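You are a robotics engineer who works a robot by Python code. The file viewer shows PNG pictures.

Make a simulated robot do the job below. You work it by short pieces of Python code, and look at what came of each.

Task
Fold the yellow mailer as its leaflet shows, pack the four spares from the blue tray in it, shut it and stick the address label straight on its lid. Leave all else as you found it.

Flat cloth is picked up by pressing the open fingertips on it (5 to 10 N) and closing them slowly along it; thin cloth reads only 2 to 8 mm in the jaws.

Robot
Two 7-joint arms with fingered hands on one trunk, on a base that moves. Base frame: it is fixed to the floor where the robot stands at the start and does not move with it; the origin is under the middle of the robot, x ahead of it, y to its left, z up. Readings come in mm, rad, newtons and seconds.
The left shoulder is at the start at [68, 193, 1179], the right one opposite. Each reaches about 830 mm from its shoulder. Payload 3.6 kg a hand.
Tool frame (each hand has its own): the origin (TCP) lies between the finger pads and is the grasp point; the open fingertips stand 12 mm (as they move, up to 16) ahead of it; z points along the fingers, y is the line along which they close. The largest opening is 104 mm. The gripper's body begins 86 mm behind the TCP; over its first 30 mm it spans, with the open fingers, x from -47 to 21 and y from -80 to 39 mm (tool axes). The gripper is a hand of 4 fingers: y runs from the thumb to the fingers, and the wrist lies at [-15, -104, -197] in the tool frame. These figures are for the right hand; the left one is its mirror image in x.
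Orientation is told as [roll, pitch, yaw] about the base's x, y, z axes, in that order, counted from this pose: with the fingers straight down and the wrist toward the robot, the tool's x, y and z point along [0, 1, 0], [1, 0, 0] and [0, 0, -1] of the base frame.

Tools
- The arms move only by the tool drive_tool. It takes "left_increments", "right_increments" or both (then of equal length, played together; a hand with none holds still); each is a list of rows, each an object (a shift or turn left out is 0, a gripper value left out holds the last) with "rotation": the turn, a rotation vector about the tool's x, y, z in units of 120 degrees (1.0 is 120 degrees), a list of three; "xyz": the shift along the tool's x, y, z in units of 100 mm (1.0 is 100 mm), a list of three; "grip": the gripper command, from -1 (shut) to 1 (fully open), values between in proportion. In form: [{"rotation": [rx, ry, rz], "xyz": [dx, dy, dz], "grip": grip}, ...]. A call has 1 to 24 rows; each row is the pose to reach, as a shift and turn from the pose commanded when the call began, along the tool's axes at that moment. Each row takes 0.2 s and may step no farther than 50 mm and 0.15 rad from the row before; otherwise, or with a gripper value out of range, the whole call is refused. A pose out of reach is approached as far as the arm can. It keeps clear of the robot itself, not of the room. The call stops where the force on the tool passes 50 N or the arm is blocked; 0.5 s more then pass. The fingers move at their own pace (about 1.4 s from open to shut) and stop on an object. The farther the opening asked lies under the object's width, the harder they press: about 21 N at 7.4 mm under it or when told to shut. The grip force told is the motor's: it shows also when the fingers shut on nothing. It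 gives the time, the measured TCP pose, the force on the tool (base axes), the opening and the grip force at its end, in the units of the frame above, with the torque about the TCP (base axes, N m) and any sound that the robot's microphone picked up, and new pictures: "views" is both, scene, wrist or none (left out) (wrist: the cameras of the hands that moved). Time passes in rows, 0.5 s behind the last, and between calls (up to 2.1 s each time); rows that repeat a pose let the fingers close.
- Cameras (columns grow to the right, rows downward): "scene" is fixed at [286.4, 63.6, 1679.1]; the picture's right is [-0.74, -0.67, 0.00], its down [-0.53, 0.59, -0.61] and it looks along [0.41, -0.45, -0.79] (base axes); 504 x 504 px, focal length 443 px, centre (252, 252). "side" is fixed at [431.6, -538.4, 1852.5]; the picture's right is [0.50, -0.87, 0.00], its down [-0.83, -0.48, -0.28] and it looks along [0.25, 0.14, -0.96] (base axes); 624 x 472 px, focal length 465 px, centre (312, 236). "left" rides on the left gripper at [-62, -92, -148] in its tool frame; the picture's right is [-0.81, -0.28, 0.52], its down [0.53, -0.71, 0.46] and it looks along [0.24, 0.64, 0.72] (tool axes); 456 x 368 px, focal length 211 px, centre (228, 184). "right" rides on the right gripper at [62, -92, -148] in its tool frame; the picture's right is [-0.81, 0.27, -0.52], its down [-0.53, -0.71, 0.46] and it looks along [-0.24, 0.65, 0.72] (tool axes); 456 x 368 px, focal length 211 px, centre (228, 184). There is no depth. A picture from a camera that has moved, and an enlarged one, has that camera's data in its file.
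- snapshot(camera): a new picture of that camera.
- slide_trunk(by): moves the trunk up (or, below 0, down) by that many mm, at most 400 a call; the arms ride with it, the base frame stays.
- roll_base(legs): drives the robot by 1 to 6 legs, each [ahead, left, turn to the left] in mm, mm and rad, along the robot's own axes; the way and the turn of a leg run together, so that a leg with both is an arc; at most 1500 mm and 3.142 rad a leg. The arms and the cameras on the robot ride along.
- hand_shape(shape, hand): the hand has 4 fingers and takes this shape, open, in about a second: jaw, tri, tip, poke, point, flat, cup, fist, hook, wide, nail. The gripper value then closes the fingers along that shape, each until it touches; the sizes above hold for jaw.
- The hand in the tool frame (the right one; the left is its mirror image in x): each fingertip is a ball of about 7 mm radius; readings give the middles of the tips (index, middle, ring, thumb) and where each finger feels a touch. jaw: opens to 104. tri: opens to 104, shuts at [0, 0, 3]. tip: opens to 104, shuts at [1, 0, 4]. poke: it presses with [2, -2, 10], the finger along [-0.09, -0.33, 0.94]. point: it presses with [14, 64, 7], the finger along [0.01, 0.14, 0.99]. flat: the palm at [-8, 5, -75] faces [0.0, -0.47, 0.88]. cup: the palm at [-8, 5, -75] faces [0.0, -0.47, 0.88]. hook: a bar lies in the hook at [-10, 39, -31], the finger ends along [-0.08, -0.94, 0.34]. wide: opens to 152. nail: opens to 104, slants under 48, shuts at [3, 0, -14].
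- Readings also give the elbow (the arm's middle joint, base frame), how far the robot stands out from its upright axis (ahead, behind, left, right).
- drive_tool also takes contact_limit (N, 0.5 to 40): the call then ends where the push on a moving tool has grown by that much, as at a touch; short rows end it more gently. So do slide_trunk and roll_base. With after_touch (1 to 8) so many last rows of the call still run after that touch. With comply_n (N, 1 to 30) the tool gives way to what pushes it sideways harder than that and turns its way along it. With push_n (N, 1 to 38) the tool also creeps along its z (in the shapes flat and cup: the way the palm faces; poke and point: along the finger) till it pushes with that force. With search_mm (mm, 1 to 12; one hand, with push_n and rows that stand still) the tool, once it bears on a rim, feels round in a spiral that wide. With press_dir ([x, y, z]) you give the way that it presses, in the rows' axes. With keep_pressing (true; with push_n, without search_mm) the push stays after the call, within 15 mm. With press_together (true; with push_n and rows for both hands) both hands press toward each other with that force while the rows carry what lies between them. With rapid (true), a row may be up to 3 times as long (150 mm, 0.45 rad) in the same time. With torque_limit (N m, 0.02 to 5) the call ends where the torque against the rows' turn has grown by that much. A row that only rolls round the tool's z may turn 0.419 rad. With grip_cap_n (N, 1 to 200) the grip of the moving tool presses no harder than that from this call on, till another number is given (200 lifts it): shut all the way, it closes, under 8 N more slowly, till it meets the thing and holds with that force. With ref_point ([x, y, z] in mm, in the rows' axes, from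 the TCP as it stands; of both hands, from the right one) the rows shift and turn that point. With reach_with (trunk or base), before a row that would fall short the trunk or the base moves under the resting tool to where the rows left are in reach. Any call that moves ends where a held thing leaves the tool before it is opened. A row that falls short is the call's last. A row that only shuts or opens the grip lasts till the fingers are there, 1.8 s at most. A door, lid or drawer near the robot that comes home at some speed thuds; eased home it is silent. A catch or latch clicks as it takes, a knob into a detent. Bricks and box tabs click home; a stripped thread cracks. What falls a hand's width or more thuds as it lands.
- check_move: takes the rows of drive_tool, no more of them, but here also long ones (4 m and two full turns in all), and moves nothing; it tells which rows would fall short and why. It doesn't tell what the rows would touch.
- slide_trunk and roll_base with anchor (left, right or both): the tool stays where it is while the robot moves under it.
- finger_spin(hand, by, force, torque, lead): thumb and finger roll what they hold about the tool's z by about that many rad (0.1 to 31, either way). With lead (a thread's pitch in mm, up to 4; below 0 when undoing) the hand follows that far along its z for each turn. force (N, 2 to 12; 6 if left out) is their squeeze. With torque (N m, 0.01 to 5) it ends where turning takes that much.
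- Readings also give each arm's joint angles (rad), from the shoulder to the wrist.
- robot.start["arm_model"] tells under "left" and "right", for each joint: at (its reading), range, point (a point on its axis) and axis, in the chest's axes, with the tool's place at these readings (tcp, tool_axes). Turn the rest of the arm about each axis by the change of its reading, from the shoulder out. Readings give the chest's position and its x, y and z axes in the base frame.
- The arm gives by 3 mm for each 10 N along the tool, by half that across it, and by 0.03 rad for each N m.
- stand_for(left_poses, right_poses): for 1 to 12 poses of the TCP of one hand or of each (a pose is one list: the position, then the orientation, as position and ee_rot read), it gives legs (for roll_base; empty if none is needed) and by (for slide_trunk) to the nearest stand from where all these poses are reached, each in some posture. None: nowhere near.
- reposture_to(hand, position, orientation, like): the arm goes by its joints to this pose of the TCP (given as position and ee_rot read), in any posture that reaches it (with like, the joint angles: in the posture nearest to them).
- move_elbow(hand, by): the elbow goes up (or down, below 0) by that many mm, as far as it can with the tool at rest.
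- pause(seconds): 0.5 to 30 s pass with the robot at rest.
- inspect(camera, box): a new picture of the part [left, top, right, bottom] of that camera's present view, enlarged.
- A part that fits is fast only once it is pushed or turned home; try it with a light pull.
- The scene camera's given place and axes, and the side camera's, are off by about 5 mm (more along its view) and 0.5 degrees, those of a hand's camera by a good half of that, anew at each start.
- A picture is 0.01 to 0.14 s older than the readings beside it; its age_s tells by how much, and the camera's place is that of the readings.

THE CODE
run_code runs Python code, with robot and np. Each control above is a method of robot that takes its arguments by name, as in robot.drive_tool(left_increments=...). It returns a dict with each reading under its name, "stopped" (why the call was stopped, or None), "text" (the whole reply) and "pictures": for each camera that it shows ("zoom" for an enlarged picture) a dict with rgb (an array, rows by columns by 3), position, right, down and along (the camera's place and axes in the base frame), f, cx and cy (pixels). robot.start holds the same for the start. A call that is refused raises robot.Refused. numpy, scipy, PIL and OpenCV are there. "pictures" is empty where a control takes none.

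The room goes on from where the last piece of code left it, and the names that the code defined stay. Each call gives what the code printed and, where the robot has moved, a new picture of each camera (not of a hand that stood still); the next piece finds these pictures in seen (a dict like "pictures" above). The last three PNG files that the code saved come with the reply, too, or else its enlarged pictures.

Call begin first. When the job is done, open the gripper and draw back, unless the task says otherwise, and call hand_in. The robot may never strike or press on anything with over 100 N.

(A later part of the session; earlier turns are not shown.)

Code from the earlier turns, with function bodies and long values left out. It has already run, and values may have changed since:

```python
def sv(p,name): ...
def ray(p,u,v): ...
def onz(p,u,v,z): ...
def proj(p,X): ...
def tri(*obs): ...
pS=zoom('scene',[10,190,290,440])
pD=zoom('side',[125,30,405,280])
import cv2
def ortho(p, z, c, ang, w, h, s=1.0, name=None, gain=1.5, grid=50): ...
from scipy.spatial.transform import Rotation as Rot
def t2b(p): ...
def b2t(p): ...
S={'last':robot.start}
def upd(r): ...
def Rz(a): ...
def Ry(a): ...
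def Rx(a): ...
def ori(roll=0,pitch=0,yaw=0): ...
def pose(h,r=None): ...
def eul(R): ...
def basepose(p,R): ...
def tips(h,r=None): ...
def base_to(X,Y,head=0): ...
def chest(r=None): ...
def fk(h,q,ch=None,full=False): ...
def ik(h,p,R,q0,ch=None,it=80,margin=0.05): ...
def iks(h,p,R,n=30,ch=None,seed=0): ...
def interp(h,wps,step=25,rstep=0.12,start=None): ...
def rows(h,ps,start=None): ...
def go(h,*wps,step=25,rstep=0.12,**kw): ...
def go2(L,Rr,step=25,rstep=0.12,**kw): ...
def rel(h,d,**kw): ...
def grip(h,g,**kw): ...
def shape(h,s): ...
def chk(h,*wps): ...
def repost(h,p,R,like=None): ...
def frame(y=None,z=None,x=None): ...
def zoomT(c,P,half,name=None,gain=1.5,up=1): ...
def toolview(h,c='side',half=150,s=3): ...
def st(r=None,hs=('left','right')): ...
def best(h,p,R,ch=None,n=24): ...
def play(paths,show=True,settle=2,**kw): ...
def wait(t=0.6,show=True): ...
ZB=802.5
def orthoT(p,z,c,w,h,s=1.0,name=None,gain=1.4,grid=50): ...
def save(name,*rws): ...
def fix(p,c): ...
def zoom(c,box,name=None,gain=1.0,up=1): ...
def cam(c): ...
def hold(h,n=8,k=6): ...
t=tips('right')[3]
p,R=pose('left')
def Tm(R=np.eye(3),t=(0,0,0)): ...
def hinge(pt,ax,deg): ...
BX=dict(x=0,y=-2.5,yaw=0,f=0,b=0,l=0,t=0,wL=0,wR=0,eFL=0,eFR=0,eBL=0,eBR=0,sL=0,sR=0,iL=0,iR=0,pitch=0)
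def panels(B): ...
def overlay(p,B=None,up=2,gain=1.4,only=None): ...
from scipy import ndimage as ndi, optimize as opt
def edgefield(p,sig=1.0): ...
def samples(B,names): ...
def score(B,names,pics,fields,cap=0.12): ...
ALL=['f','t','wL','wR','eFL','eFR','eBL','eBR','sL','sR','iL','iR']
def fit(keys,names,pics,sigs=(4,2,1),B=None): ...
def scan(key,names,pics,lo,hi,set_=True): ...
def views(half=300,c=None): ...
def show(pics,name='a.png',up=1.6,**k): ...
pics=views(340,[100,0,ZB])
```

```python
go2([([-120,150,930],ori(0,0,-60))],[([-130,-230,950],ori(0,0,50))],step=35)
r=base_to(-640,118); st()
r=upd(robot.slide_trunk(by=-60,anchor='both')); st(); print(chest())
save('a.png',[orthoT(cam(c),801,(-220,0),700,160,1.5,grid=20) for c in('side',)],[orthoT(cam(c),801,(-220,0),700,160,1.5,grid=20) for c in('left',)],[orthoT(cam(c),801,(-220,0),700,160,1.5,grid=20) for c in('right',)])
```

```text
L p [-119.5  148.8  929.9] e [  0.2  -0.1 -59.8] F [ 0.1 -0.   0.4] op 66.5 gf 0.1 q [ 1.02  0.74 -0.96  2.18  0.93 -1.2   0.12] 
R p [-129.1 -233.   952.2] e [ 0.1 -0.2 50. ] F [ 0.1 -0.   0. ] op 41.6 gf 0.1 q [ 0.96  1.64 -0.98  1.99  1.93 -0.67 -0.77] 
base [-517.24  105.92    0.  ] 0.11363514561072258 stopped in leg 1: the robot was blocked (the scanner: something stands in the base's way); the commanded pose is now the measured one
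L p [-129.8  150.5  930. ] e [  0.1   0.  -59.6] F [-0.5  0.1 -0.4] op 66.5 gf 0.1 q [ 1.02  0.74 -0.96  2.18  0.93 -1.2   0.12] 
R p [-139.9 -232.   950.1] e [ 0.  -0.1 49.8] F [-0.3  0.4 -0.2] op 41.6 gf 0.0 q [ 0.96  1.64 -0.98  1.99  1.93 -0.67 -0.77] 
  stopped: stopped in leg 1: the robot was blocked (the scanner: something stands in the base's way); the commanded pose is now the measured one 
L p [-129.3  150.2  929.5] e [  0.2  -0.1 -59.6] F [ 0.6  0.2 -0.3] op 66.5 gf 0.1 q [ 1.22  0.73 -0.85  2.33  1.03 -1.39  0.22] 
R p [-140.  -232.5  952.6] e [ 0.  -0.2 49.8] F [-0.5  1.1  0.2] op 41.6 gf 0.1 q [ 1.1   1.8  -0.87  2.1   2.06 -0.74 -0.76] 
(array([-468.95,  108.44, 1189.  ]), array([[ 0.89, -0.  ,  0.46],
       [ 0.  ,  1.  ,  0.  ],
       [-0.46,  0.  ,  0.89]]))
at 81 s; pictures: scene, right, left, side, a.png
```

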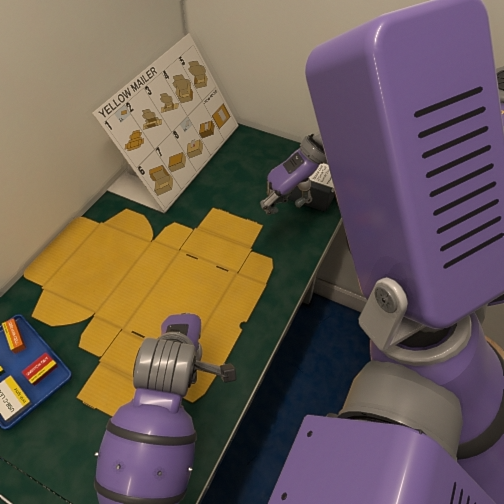

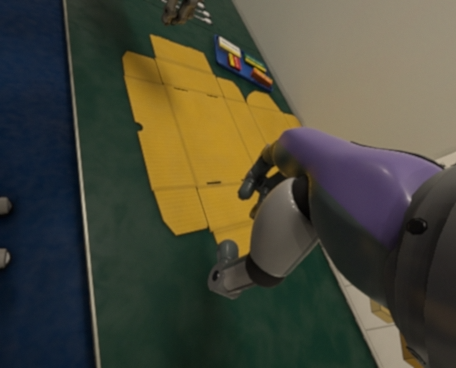

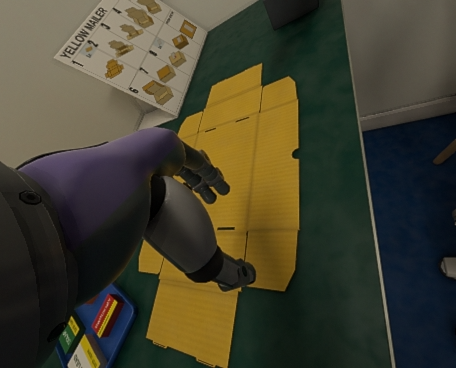

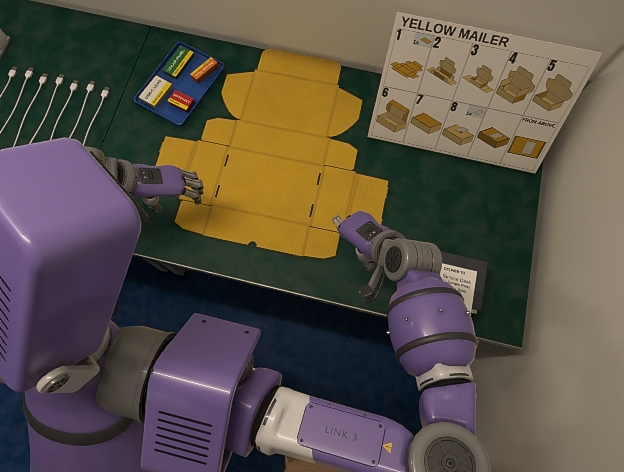

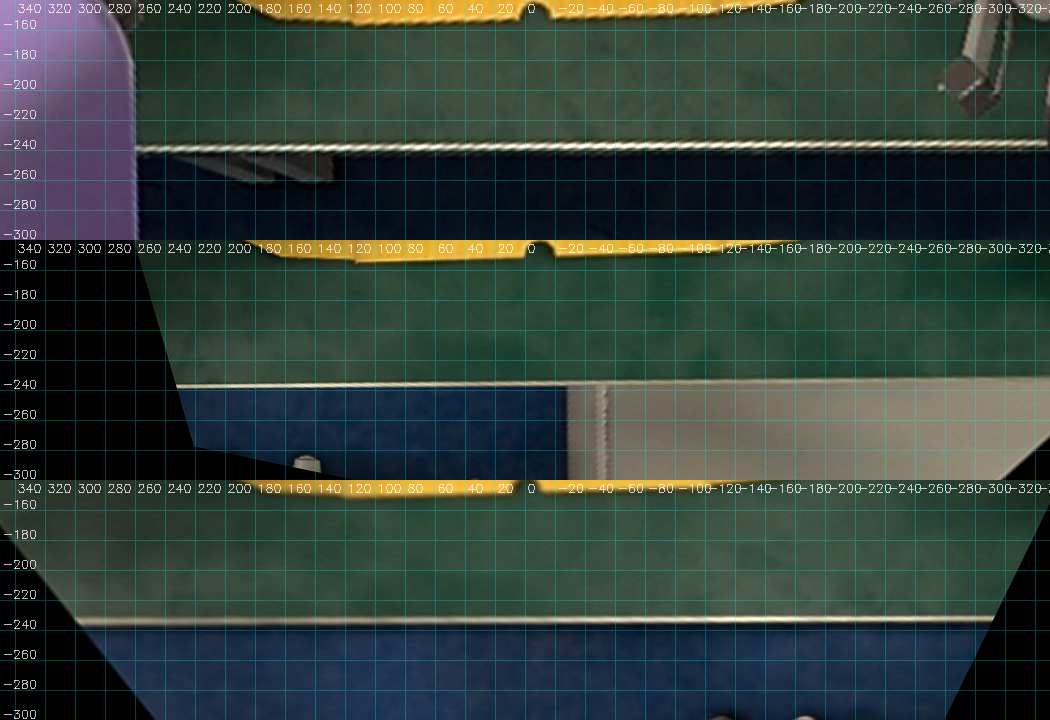

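```python
r=base_to(-515,150); r=base_to(-620,150); st(); print(chest())
for p,R in [([-20,30,815],ori(0,0,-60)),([-265,20,810],ori(0,0,-90)),([-265,20,810],ori(0,0,-70))]: best('left',p,R)
Rs=frame(z=[0,np.cos(.3),-np.sin(.3)],x=[1,0,0])
best('right',[40,-130,870],Rs); best('right',[-330,-60,790],ori(0,-20,0)); best('right',[-255,-260,790],ori(0,-20,90));best('left',[-255,290,790],ori(0,-20,-90));
```

```text
base [-521.09  153.54    0.  ] -0.4020268700070188 None
base [-610.57  147.11    0.  ] 0.22822670463688732 None
L p [-224.5  189.8  929.3] e [  0.2   0.  -59.3] F [ 0.2 -0.6  0.1] op 66.5 gf 0.1 q [ 1.22  0.73 -0.85  2.33  1.03 -1.39  0.22] 
R p [-233.6 -191.5  951.3] e [-0.1 -0.2 50.3] F [-0.7  0.5  0.3] op 41.6 gf 0.0 q [ 1.1   1.8  -0.87  2.1   2.06 -0.74 -0.76] 
(array([-564.5 ,  146.21, 1188.9 ]), array([[ 0.89, -0.01,  0.46],
       [ 0.01,  1.  ,  0.  ],
       [-0.46,  0.  ,  0.89]]))
   left [-20, 30, 815] q6 -1 0.46 [ 1.59  0.06 -1.32  0.97  1.22 -0.85 -0.23] [-263.17  330.44 1050.  ]
   left [-20, 30, 815] q6 1 0.08 [ 2.11 -0.13 -2.49  0.97 -0.37  0.3   2.47] [-239.76  284.05 1176.7 ]
   left [-265, 20, 810] q6 -1 0.59 [ 1.03  0.19 -1.04  1.86  0.85 -1.34 -0.37] [-370.8   374.18  923.95]
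   left [-265, 20, 810] q6 1 0.13 [ 1.94  0.22 -2.04  1.86 -2.    0.5  -2.87] [-241.54  384.47 1134.52]
   left [-265, 20, 810] q6 -1 0.54 [ 1.72  0.29 -1.84  1.97  0.71 -0.85  0.73] [-260.35  403.77 1074.43]
   left [-265, 20, 810] q6 1 0.19 [ 1.29  0.31 -1.4   1.97 -2.47  1.14 -2.82] [-323.2   408.56  973.16]
   right [-255, -260, 790] q6 -1 0.37 [ 0.64  1.1  -0.31  1.09  2.14 -1.64 -1.99] [-491.13 -320.3  1037.64]
   right [-255, -260, 790] q6 1 0.59 [ 1.28  1.3  -1.44  1.1  -0.49  1.42  0.91] [-460.38 -338.84 1106.1 ]
   left [-255, 290, 790] q6 -1 0.66 [ 0.5   0.74 -0.26  1.85  1.66 -1.29 -1.31] [-515.95  543.26  944.41]
   left [-255, 290, 790] q6 1 0.66 [ 1.05  1.13 -1.15  1.85 -0.99  0.78  1.63] [-455.    611.13 1055.63]
at 84 s; pictures: scene, right, left, side
```

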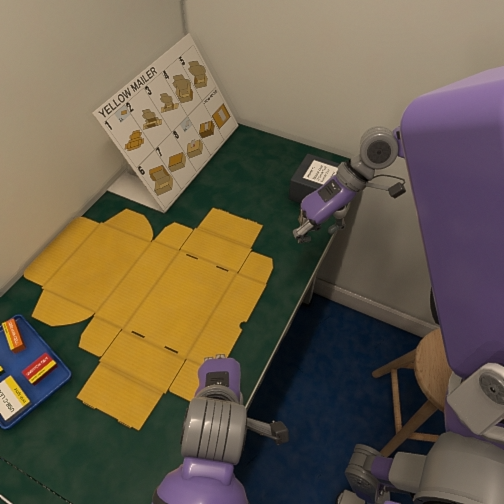

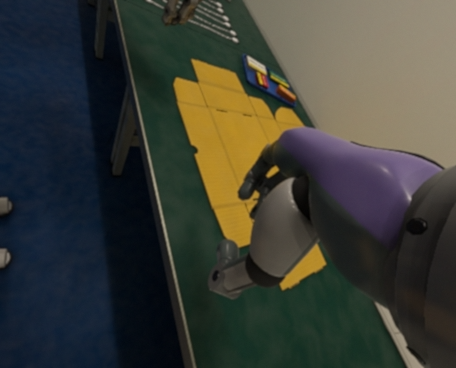

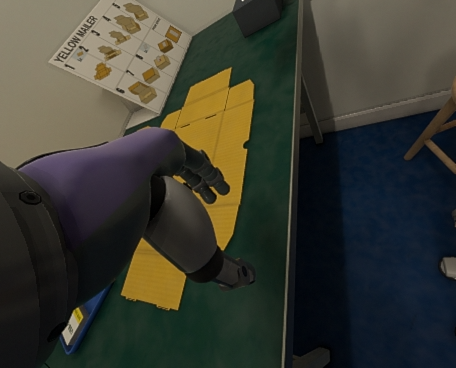

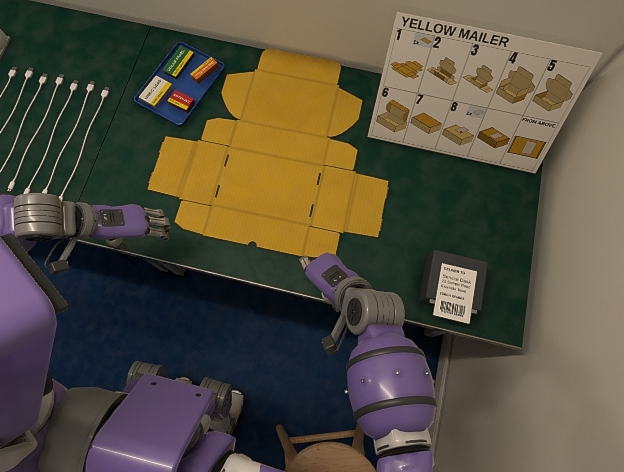

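```python
def bp(x,y,z=0):  # box-local point -> table frame
    return Rz(BX['yaw'])@np.array([x,y,0.])+[BX['x'],BX['y'],ZB+z]
def goR(h,*w,**k):
    r=go(h,*w,**k)
    if r['stopped'] and 'held thing left' in r['stopped']: r=go(h,*w,**k)
    return r
grip('left',0.6)
Rl=ori(0,0,-60)
go('left',(bp(-20,20,80),Rl),(bp(-20,20,24),Rl),step=35)
go('left',(bp(-20,20,0),Rl),step=3,contact_limit=3)
hold('left',6,4)
p,R=pose('left')
r=go('left',(p+[-90,8,0],Rz(-1.3)@R),step=8,push_n=6,keep_pressing=True)
BX['x']-=90;BX['y']+=8;BX['yaw']=0.3
pics=views(340,bp(90,0)); fit(['x','y','yaw'],ALL,pics,sigs=(8,4,2,1)); show(pics)
```

```text
L p [-224.3  189.8  929. ] e [  0.2   0.  -59.3] F [-0.1  0.1 -0.2] op 82.4 gf 0.1 q [ 1.22  0.73 -0.85  2.33  1.03 -1.39  0.22] 
L p [-10.3  16.3 829.2] e [ -0.2  -0.2 -59.9] F [-0.4  0.  -0.4] op 82.4 gf 0.1 q [ 1.57 -0.03 -1.16  0.87  1.13 -0.93 -0.3 ] 
L p [-14.   18.6 814.2] e [ -0.1  -0.3 -60. ] F [0.9 1.2 0.5] op 82.7 gf 0.1 q [ 1.54 -0.02 -1.17  0.88  1.12 -0.91 -0.31] {'touch': [None, [9.3, 49.5, 12.4], None, None]}
  stopped: stopped in row 6 (left hand): the force on the tool changed by as much as was asked; the commanded pose now lies on the row's line, as far along as the tool got 
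L p [-14.8  18.  814.8] e [  0.   -0.3 -60.1] F [-0.8  0.8  3.9] op 82.1 gf 0.1 q [ 1.54 -0.03 -1.17  0.87  1.11 -0.91 -0.31] {'touch': [None, [9.1, 48.3, 12.0], None, None]}
  stopped: None {'left_still pressing with': 6}
L p [-103.    26.5  814.5] e [  0.3  -0.7 -61. ] F [2.5 0.2 7.2] op 82.5 gf 0.0 q [ 1.4   0.18 -1.22  1.44  0.88 -1.01  0.04] {'touch': [None, [9.6, 49.3, 11.2], None, None]}
  stopped: None {'left_still pressing with': 6}
{'x': -83.1, 'y': -1.4, 'yaw': -1.2} 0.167
at 93 s; pictures: scene, left, side, a.png
```

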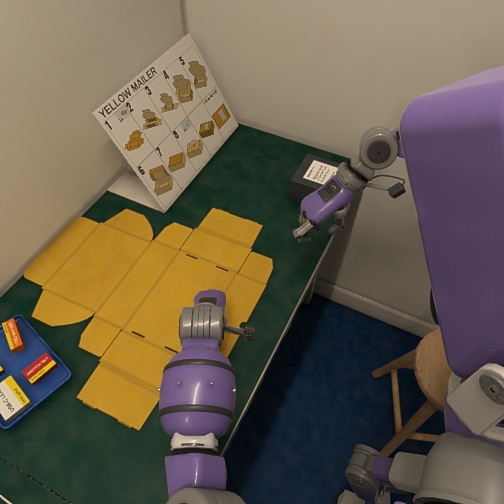

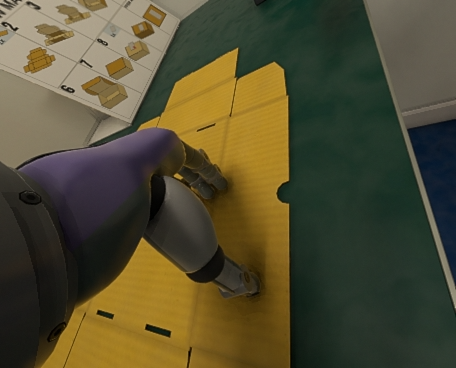

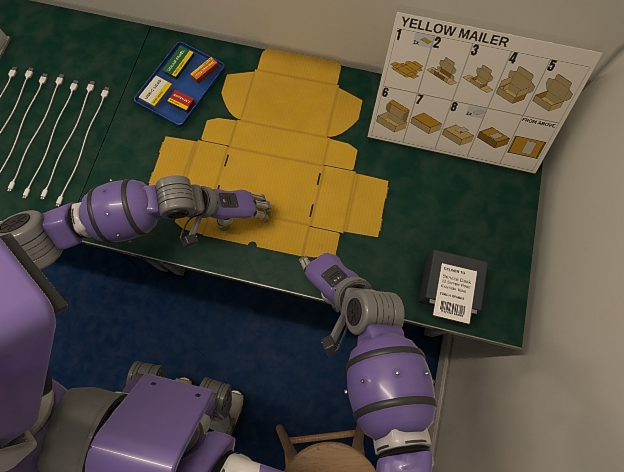

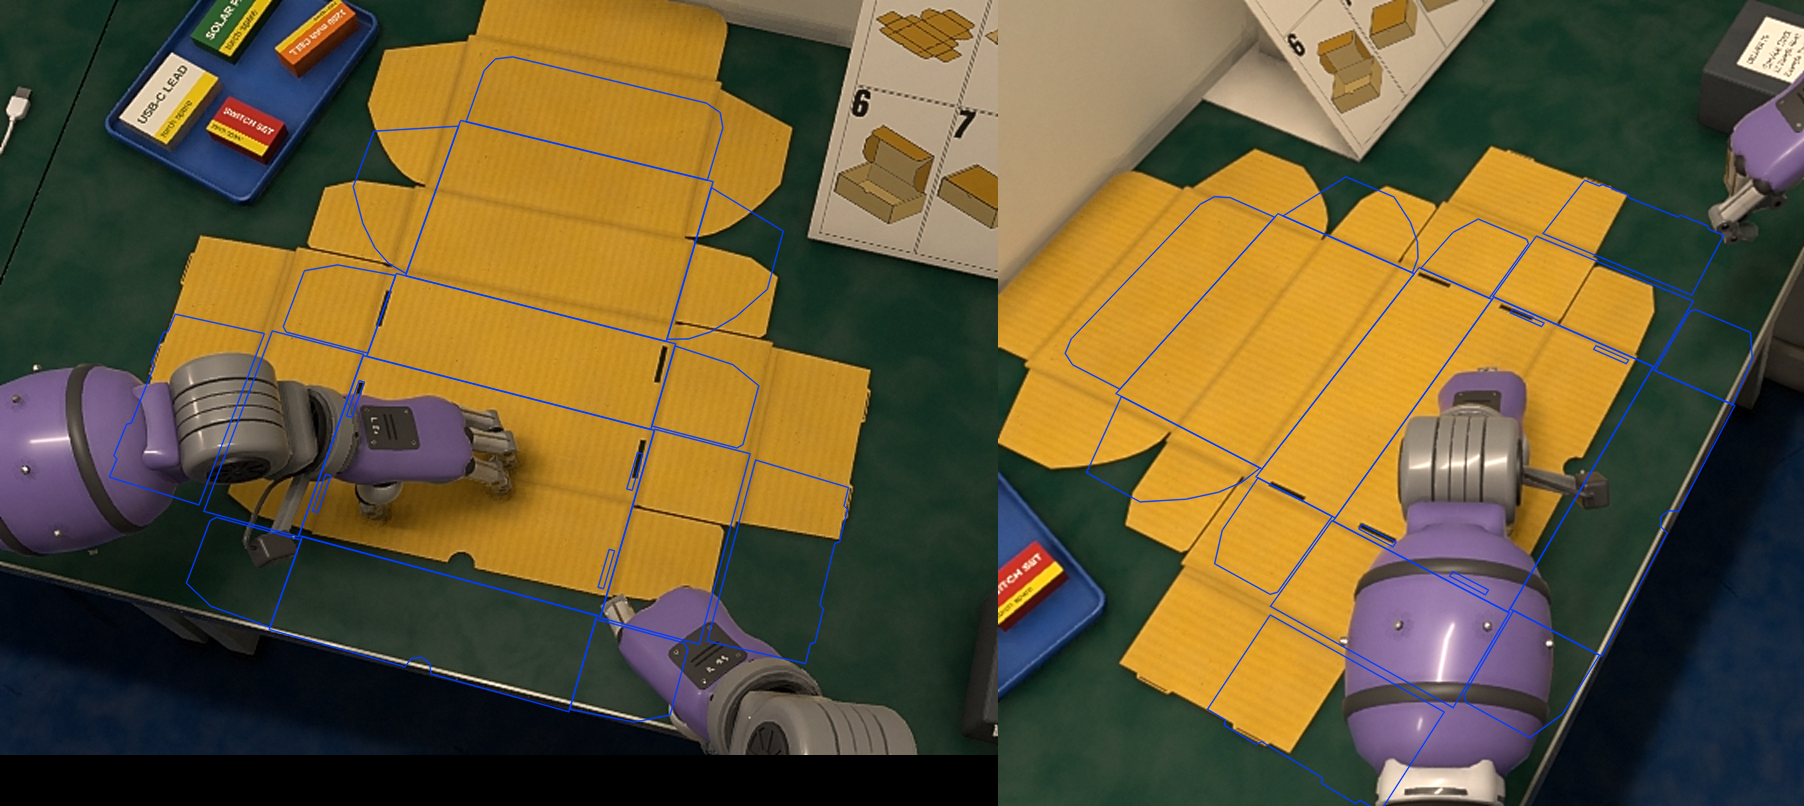

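```python
BX.update(x=6.5,y=-2.4,yaw=1.6)
p,R=pose('left'); goR('left',(p+[0,0,50],R))
shape('left','flat'); shape('right','flat'); print(S['last']['left_fingertips'],S['last']['right_fingertips'])
def at(h,P,R,i=0,off=None):  # TCP pose that puts fingertip i (or tool point off) at P
    t=np.array(S['last'][h+'_fingertips'][i] if off is None else off,float); return (np.array(P,float)-R@t,R)
RL=ori(0,0,-25);RR=ori(0,0,25)
go2([at('left',bp(-10,75,60),RL,1),at('left',bp(-10,75,18),RL,1)],[at('right',bp(-10,-75,60),RR,1),at('right',bp(-10,-75,18),RR,1)],step=35)
for h,s,R in(('left',1,RL),('right',-1,RR)):
    go(h,at(h,bp(-10,75*s,-3),R,1),step=3,contact_limit=2.5)
    print(tips(h))
```

```text
L p [-103.    26.6  861.3] e [ -0.1   0.2 -61.3] F [ 0.2 -0.2 -0.2] op 82.4 gf 0.1 q [ 1.47  0.19 -1.18  1.51  0.93 -1.12  0.08] 
[[-11.1, 96.0, -23.7], [11.5, 107.9, -21.4], [32.8, 97.7, -23.4], [-41.4, 56.2, -46.5]] [[11.8, 94.1, -23.2], [-10.7, 99.9, -13.2], [-31.6, 88.9, -15.4], [47.9, 53.0, -45.5]]
L p [-108.2  107.1  797.1] e [  0.1  -0.4 -25. ] F [ 0.2 -0.3 -0.2] op 0.0 gf 0.1 q [ 1.23  0.34 -1.17  1.73  0.39 -1.24  0.77] 
R p [ -96.2 -109.1  806.6] e [ 0.2  0.1 25. ] F [ 0.2 -0.  -0. ] op 0.0 gf 0.1 q [ 1.03  1.06 -0.84  1.8   0.98 -0.84  0.21] 
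L p [-105.4  106.   793.5] e [ -0.1  -0.5 -25. ] F [ 0.  -0.9  2.6] op 0.0 gf 0.0 q [ 1.23  0.34 -1.17  1.71  0.39 -1.22  0.76] {'touch': [None, [11.1, 103.5, -10.2], None, None]}
  stopped: stopped in row 5 (left hand): the force on the tool changed by as much as was asked; the commanded pose now lies on the row's line, as far along as the tool got 
[[-23.23  55.4  817.99]
 [ -6.55  72.31 810.81]
 [ -3.11  94.45 817.62]
 [-72.19  45.54 841.03]]
R p [-101.3 -110.4  788.1] e [ 0.2 -0.3 25.1] F [0.3 0.3 1.8] op 0.0 gf 0.0 q [ 0.99  1.05 -0.84  1.78  0.96 -0.78  0.2 ] {'touch': [None, [-10.8, 107.0, -14.9], None, None]}
  stopped: stopped in row 9 (right hand): the force on the tool changed by as much as was asked; the commanded pose now lies on the row's line, as far along as the tool got 
[[-19.72 -59.39 812.41]
 [  0.38 -74.92 808.4 ]
 [  1.12 -98.   812.19]
 [-67.14 -49.66 835.41]]
at 102 s; pictures: scene, right, left, side
```

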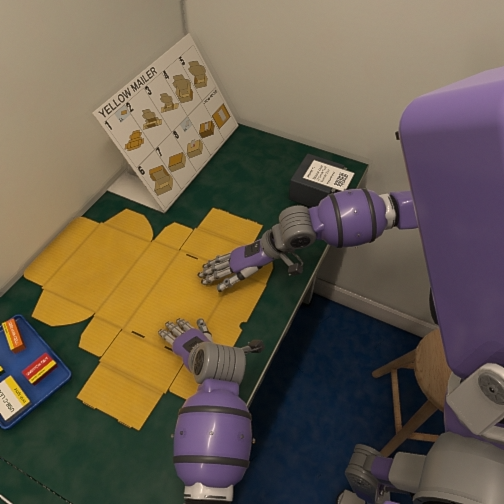

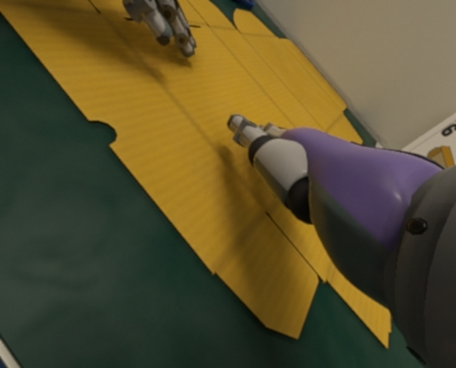

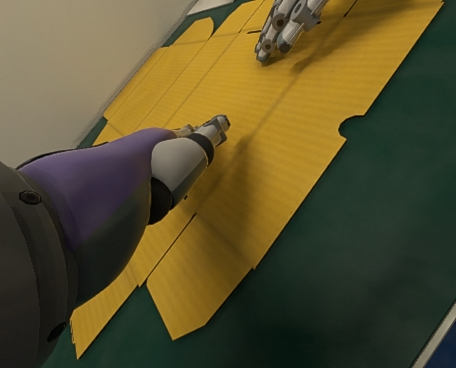

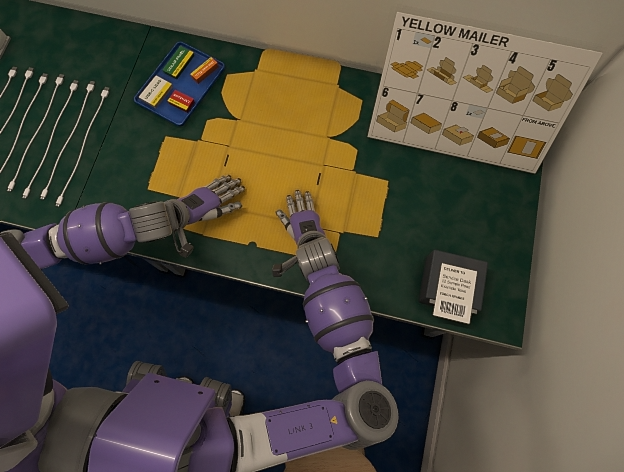

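```python
pl,Rl=pose('left');pr,Rr=pose('right')
r=go2([(pl+[-48,4,0],Rl)],[(pr+[-52,4,0],Rr)],step=5,push_n=4,press_dir=[0,0,1])
BX['x']-=50;BX['y']+=4;BX['yaw']=0.3
pics=views(340,bp(90,0)); fit(['x','y','yaw'],ALL,pics,sigs=(8,4,2,1)); show(pics)
```

```text
L p [-152.7  110.3  785.3] e [  0.2  -1.1 -24.8] F [ 2.  -0.2  5. ] op 0.0 gf 0.1 q [ 1.13  0.39 -1.19  1.88  0.28 -1.29  0.84] {'touch': [None, [11.3, 107.3, -16.0], None, None]}
R p [-150.4 -107.6  785.6] e [ 0.1 -0.8 24.8] F [ 1.6 -0.3  4.1] op 0.0 gf 0.1 q [ 0.84  1.17 -0.81  1.96  0.83 -0.73  0.38] {'touch': [None, [-11.4, 106.9, -15.8], None, None]}
{'x': 6.6, 'y': -1.9, 'yaw': 1.6} 0.553
at 105 s; pictures: scene, right, left, side, a.png
```

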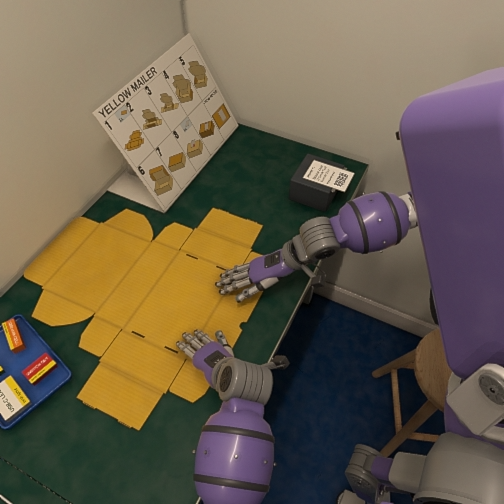

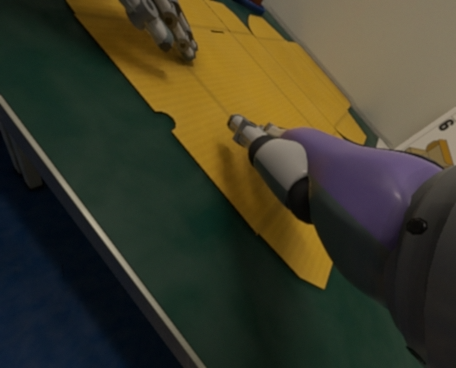

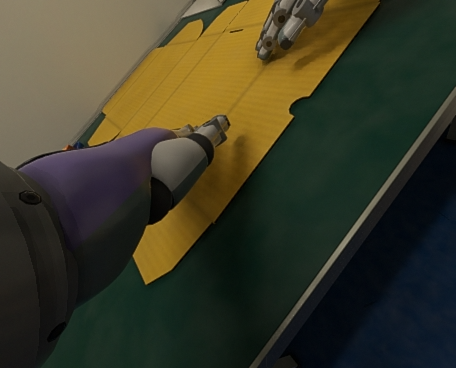

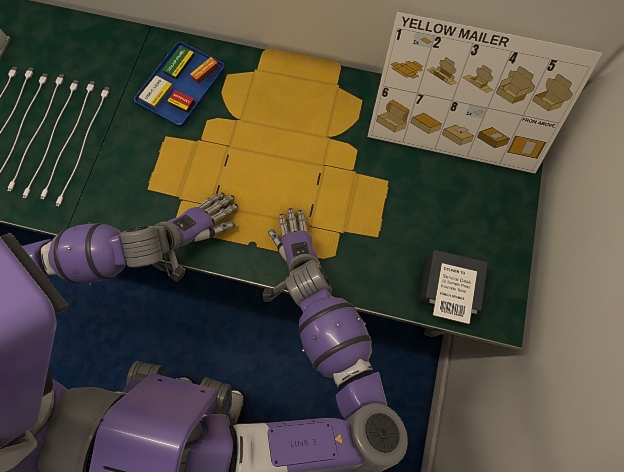

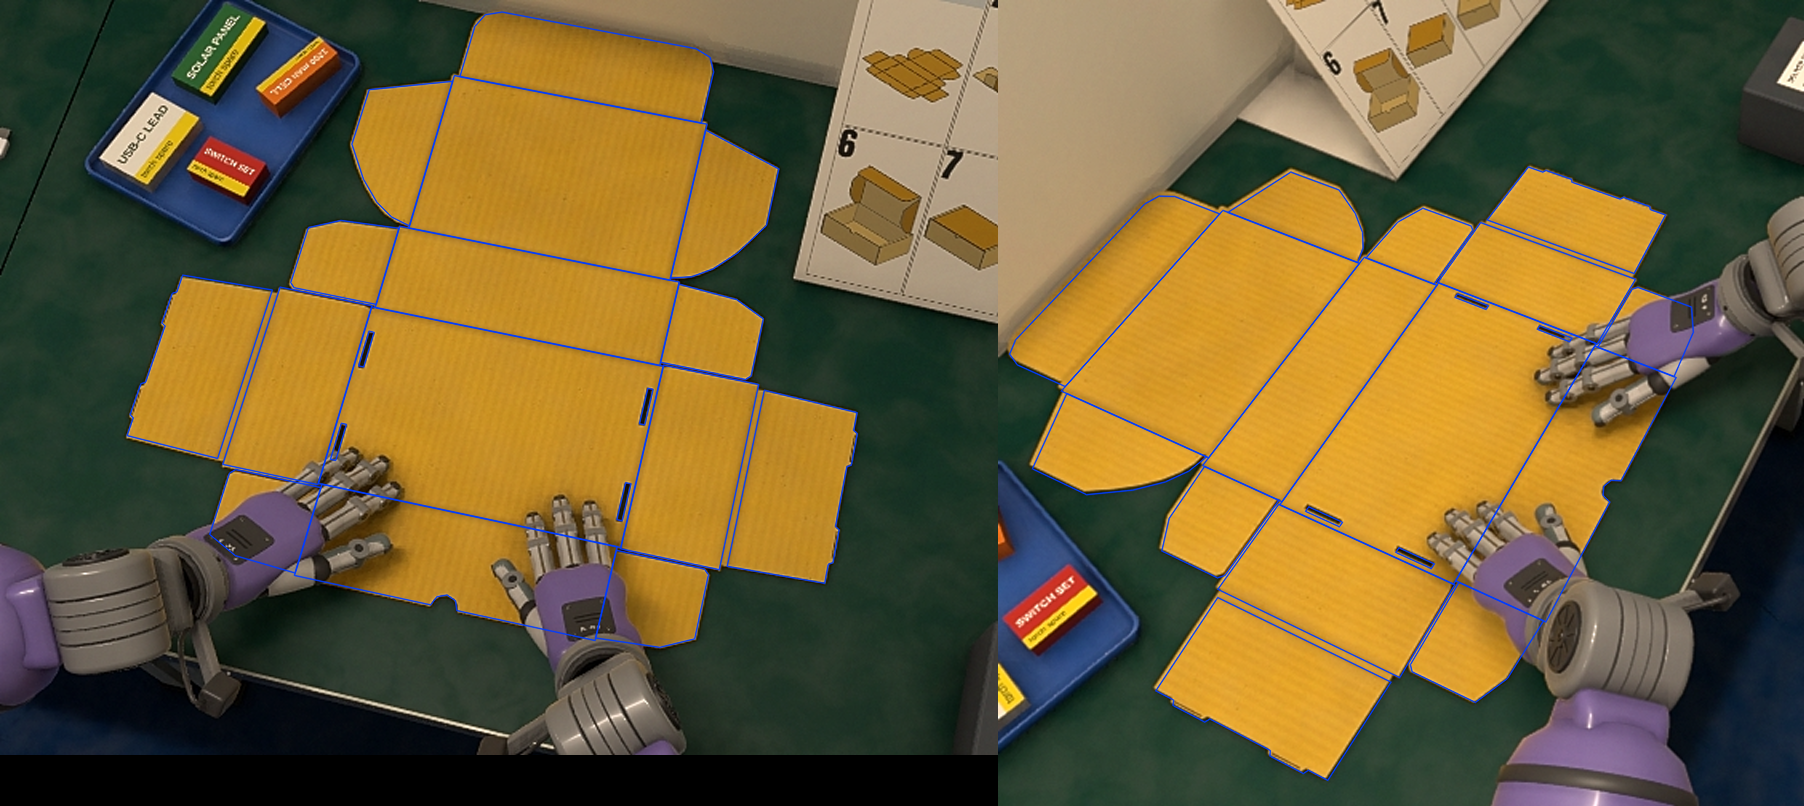

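```python
pl,Rl=pose('left');pr,Rr=pose('right')
r=go2([(pl+[0,0,70],Rl)],[(pr+[0,0,70],Rr)])
def shape(h,s,g=None):
    r=upd(robot.hand_shape(shape=s,hand=h))
    if g is not None: upd(robot.drive_tool(**{h+'_increments':[{'grip':float(g)}]*2}))
    r=wait(0.5,False); return r
shape('left','nail',-0.2); shape('right','nail',-0.2)
print(S['last']['left_fingertips'],S['last']['right_fingertips'])
r=base_to(-500,140)
Rp=ori(0,10,0)
go2([at('left',bp(172,165,60),Rp,0),at('left',bp(172,165,18),Rp,0)],[at('right',bp(172,-165,60),Rp,0),at('right',bp(172,-165,18),Rp,0)],step=35)
for h,s in(('left',1),('right',-1)):
    go(h,at(h,bp(172,165*s,-3),Rp,0),step=2,contact_limit=2)
    print(tips(h)[[0,3]])
save('a.png',[overlay(zoomT(h,tips(h)[0],50),up=1.5) for h in('left','right')])
```

```text
L p [-152.4  107.8  851.7] e [  0.1   0.  -24.9] F [-0.5  0.2  0.5] op 0.0 gf 0.1 q [ 1.23  0.36 -1.12  1.99  0.4  -1.48  0.81] 
R p [-149.4 -107.6  853.9] e [ 0.2  0.2 25.1] F [-0.1 -0.2  0.6] op 0.0 gf 0.1 q [ 0.94  1.25 -0.75  2.08  0.97 -0.88  0.37] 
[[-1.2, 28.3, -14.5], [9.7, -3.5, -46.9], [25.0, -6.5, -55.8], [-1.5, -28.2, -15.0]] [[1.0, 28.0, -13.5], [-9.1, -2.8, -46.4], [-25.0, -6.3, -56.4], [1.1, -29.3, -14.9]]
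base [-511.3   140.71    0.  ] 0.17093092512380495 None
L p [146.  170.6 811.7] e [ 0.1 10.1 -0.3] F [0.1 0.  0.1] op 41.9 gf 0.1 q [ 1.48  0.1  -0.94  0.96  0.51 -1.26  0.68] 
R p [ 150.7 -163.6  810.4] e [-0.2 10.   0.1] F [ 0.2 -0.  -0. ] op 42.0 gf 0.1 q [ 1.43  0.59 -0.81  0.97  0.86 -1.11  0.2 ] 
L p [143.8 168.3 799. ] e [-0.1  9.8  0.2] F [-0.2 -0.3  0.3] op 42.0 gf 0.1 q [ 1.46  0.09 -0.95  0.94  0.49 -1.23  0.69] {'touch': [[-4.1, 32.6, -8.5], None, None, None]}
  stopped: stopped in row 9 (left hand): the force on the tool changed by as much as was asked; the commanded pose now lies on the row's line, as far along as the tool got 
[[174.16 167.17 808.47]
 [118.57 166.71 818.58]]
R p [ 153.2 -164.9  797.9] e [-0.2  9.9  0.1] F [-0.7 -0.3  2.4] op 41.5 gf 0.0 q [ 1.42  0.57 -0.81  0.92  0.85 -1.07  0.18] {'touch': [[3.7, 32.1, -8.5], None, None, None]}
  stopped: stopped in row 9 (right hand): the force on the tool changed by as much as was asked; the commanded pose now lies on the row's line, as far along as the tool got 
[[ 182.19 -164.62  807.55]
 [ 126.89 -163.77  817.62]]
at 121 s; pictures: scene, right, left, side, a.png
```

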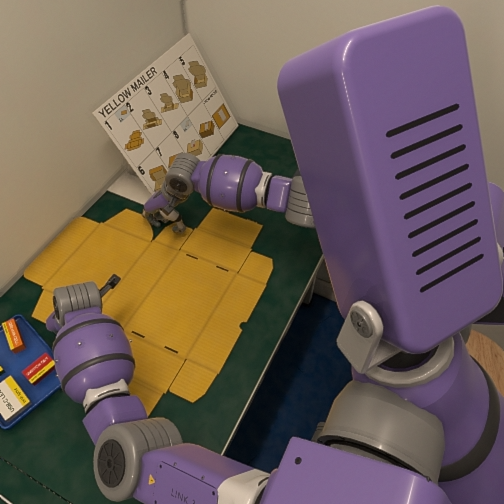

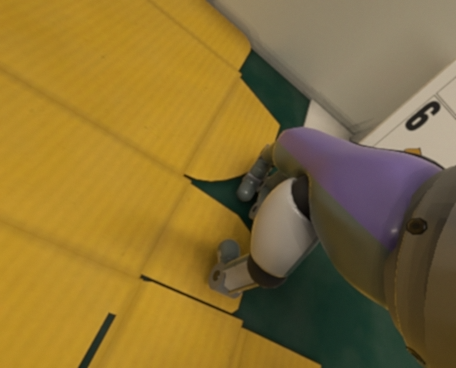

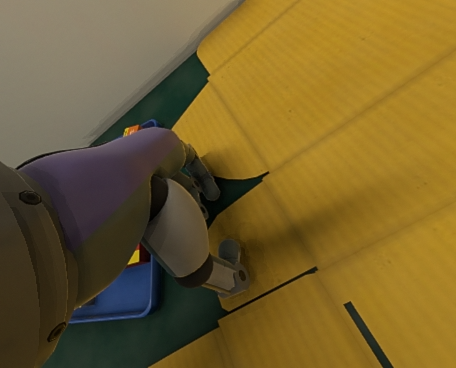

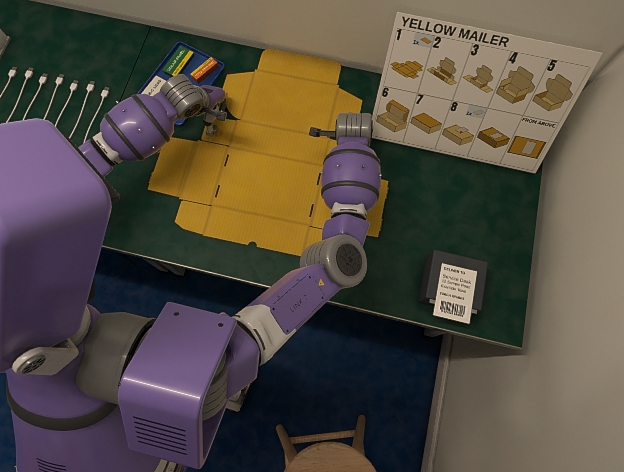

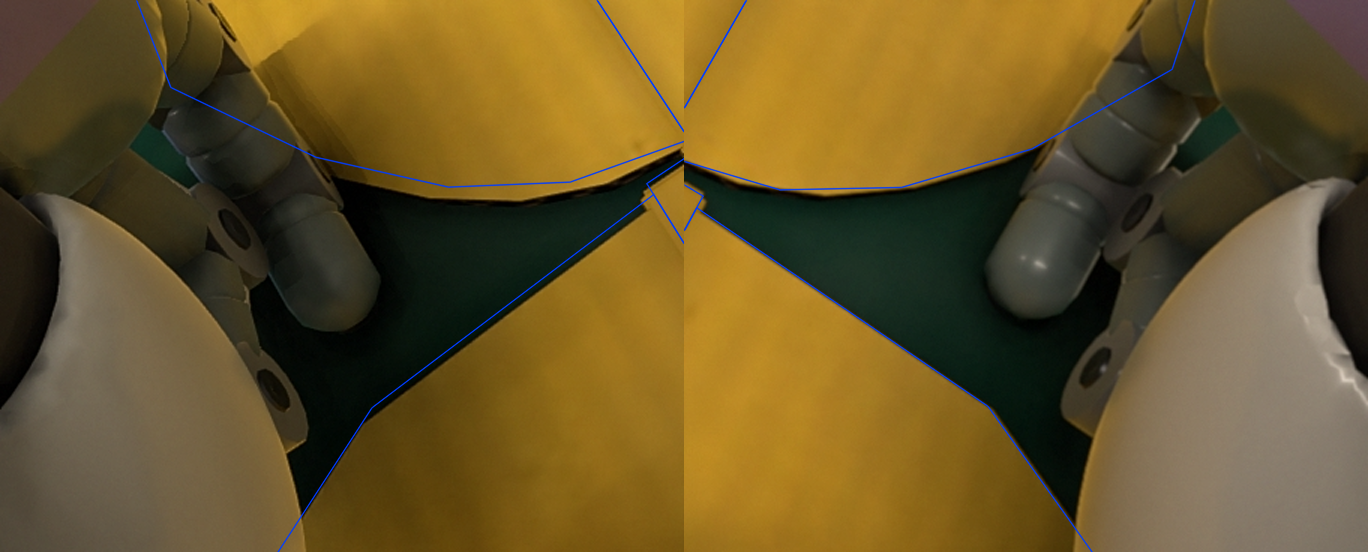

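```python
pl,Rl=pose('left');pr,Rr=pose('right')
tl,tr=tips('left')[0],tips('right')[0]
r=go2([(pl+[160-tl[0],0,0],Rl),(pl+[105-tl[0],0,0],Rl)],[(pr+[168-tr[0],0,0],Rr),(pr+[105-tr[0],0,0],Rr)],step=4,push_n=2,press_dir=[float(a) for a in Rl.T@[0,0,-1]])
print(tips('left')[0],tips('right')[0])
BX['x']=-55;BX['yaw']=0.3
pics=views(340,bp(90,0)); fit(['x','y','yaw'],ALL,pics,sigs=(8,4,2,1)); show(pics)
save('b.png',[overlay(zoomT(h,tips(h)[0],50),up=1.5) for h in('left','right')])
```

```text
L p [ 73.8 170.1 797.7] e [-0.1  9.8  0.2] F [ 0.1 -0.4  0.8] op 41.4 gf 0.0 q [ 1.3   0.24 -0.96  1.38  0.43 -1.42  0.84] {'touch': [[-4.0, 32.1, -8.5], None, None, None]}
R p [  77.1 -163.9  798.2] e [-0.2  9.9  0.1] F [1.8 0.4 1.9] op 42.2 gf 0.1 q [ 1.19  0.8  -0.77  1.42  0.82 -1.15  0.42] {'touch': [[2.7, 27.8, -8.0], None, None, None]}
[102.54 169.18 807.35] [ 107.2  -162.82  805.96]
{'x': -51.7, 'y': -0.2, 'yaw': 0.6} 0.494
at 125 s; pictures: scene, right, left, side, a.png, b.png
```

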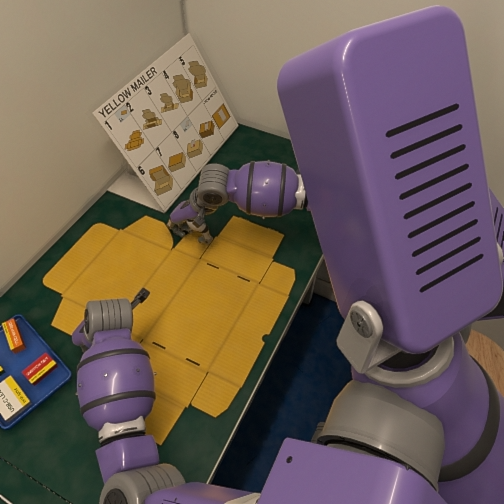

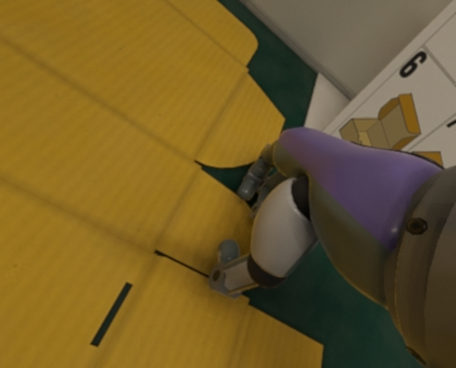

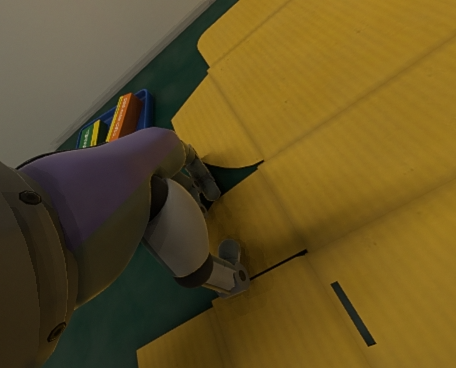

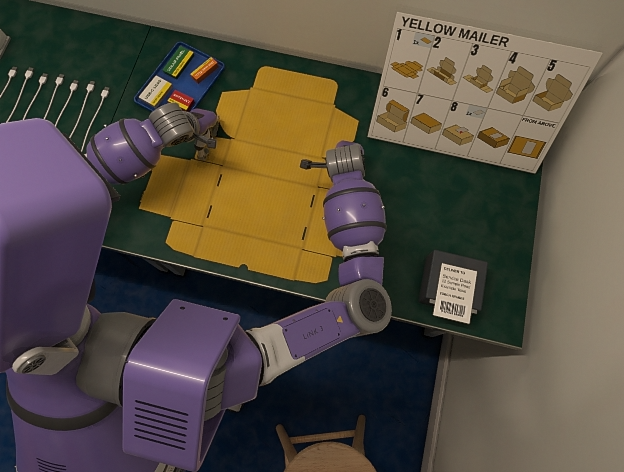

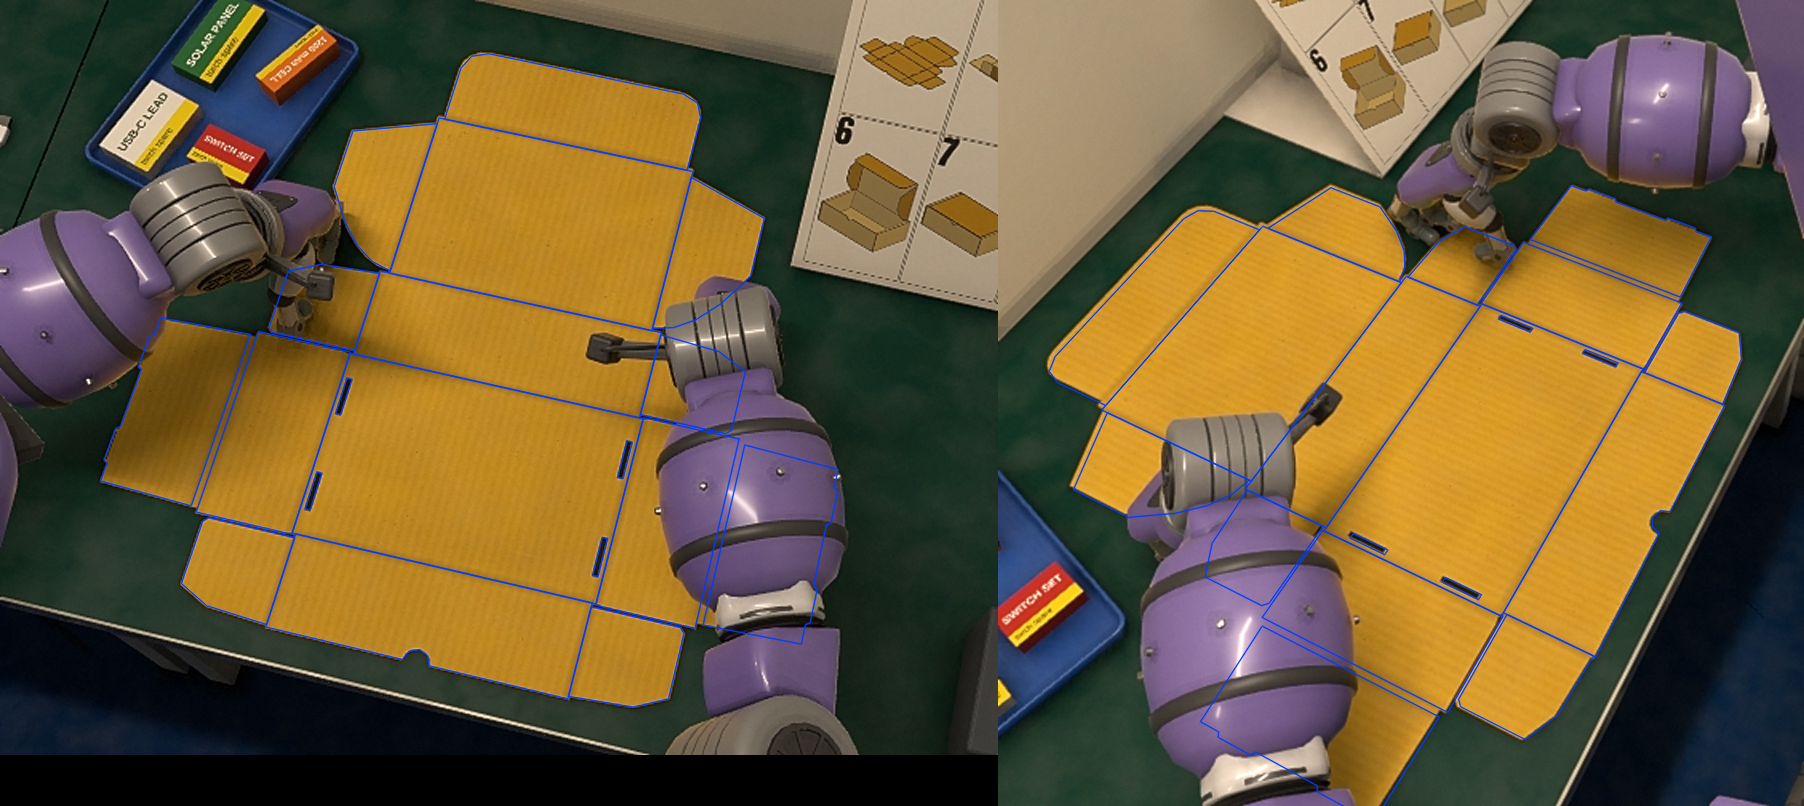

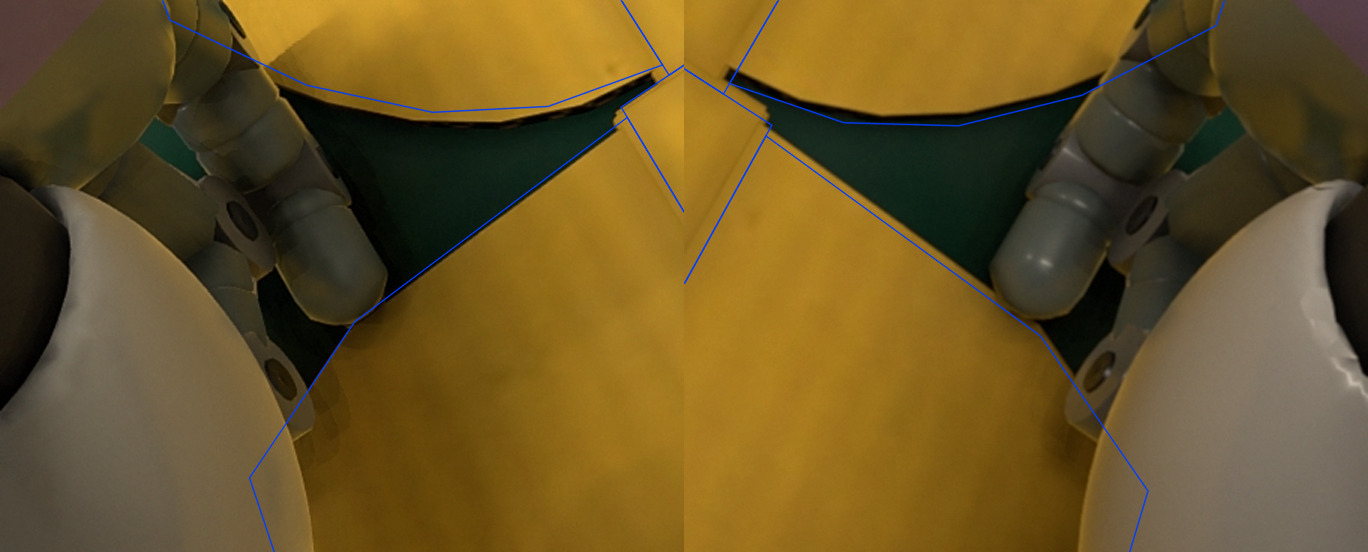

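```python
for d in (80,62):
    pl,Rl=pose('left');pr,Rr=pose('right')
    r=go2([(pl+[-d,0,0],Rl)],[(pr+[-d,0,0],Rr)],step=5,push_n=2,press_dir=[float(a) for a in Rl.T@[0,0,-1]])
    BX['x']-=d
    pics=views(340,bp(90,0)); fit(['x','y','yaw'],['t','wL','wR','eBL','eBR','sL','sR','iL','iR'],pics,sigs=(6,3,1))
show(pics)
```

```text
L p [ -5.  169.8 798.6] e [-0.1  9.8  0.2] F [1.  0.3 1.8] op 41.3 gf 0.1 q [ 1.15  0.34 -0.97  1.75  0.36 -1.58  0.97] {'touch': [[-2.3, 27.1, -7.7], None, None, None]}
R p [  -3.1 -163.7  798.7] e [-0.2  9.9  0.1] F [ 0.8 -0.   2.1] op 41.8 gf 0.1 q [ 0.97  1.01 -0.72  1.78  0.8  -1.15  0.61] {'touch': [[3.4, 29.3, -8.0], None, None, None]}
{'x': -131.8, 'y': 1.2, 'yaw': 0.2} 0.469
L p [-66.6 170.7 797.5] e [-0.1  9.7  0.2] F [ 1.2 -0.   2.1] op 42.0 gf 0.0 q [ 1.04  0.4  -1.    1.98  0.29 -1.68  1.06] {'touch': [[-3.3, 29.9, -7.5], None, None, None]}
R p [ -65.8 -163.1  799.1] e [-0.3  9.9 -0. ] F [1. 0. 2.] op 42.4 gf 0.1 q [ 0.79  1.18 -0.68  2.02  0.77 -1.09  0.77] {'touch': [[2.7, 28.6, -7.7], None, None, None]}
{'x': -193.8, 'y': 0.5, 'yaw': 0.2} 0.46
at 133 s; pictures: scene, right, left, side, a.png
```

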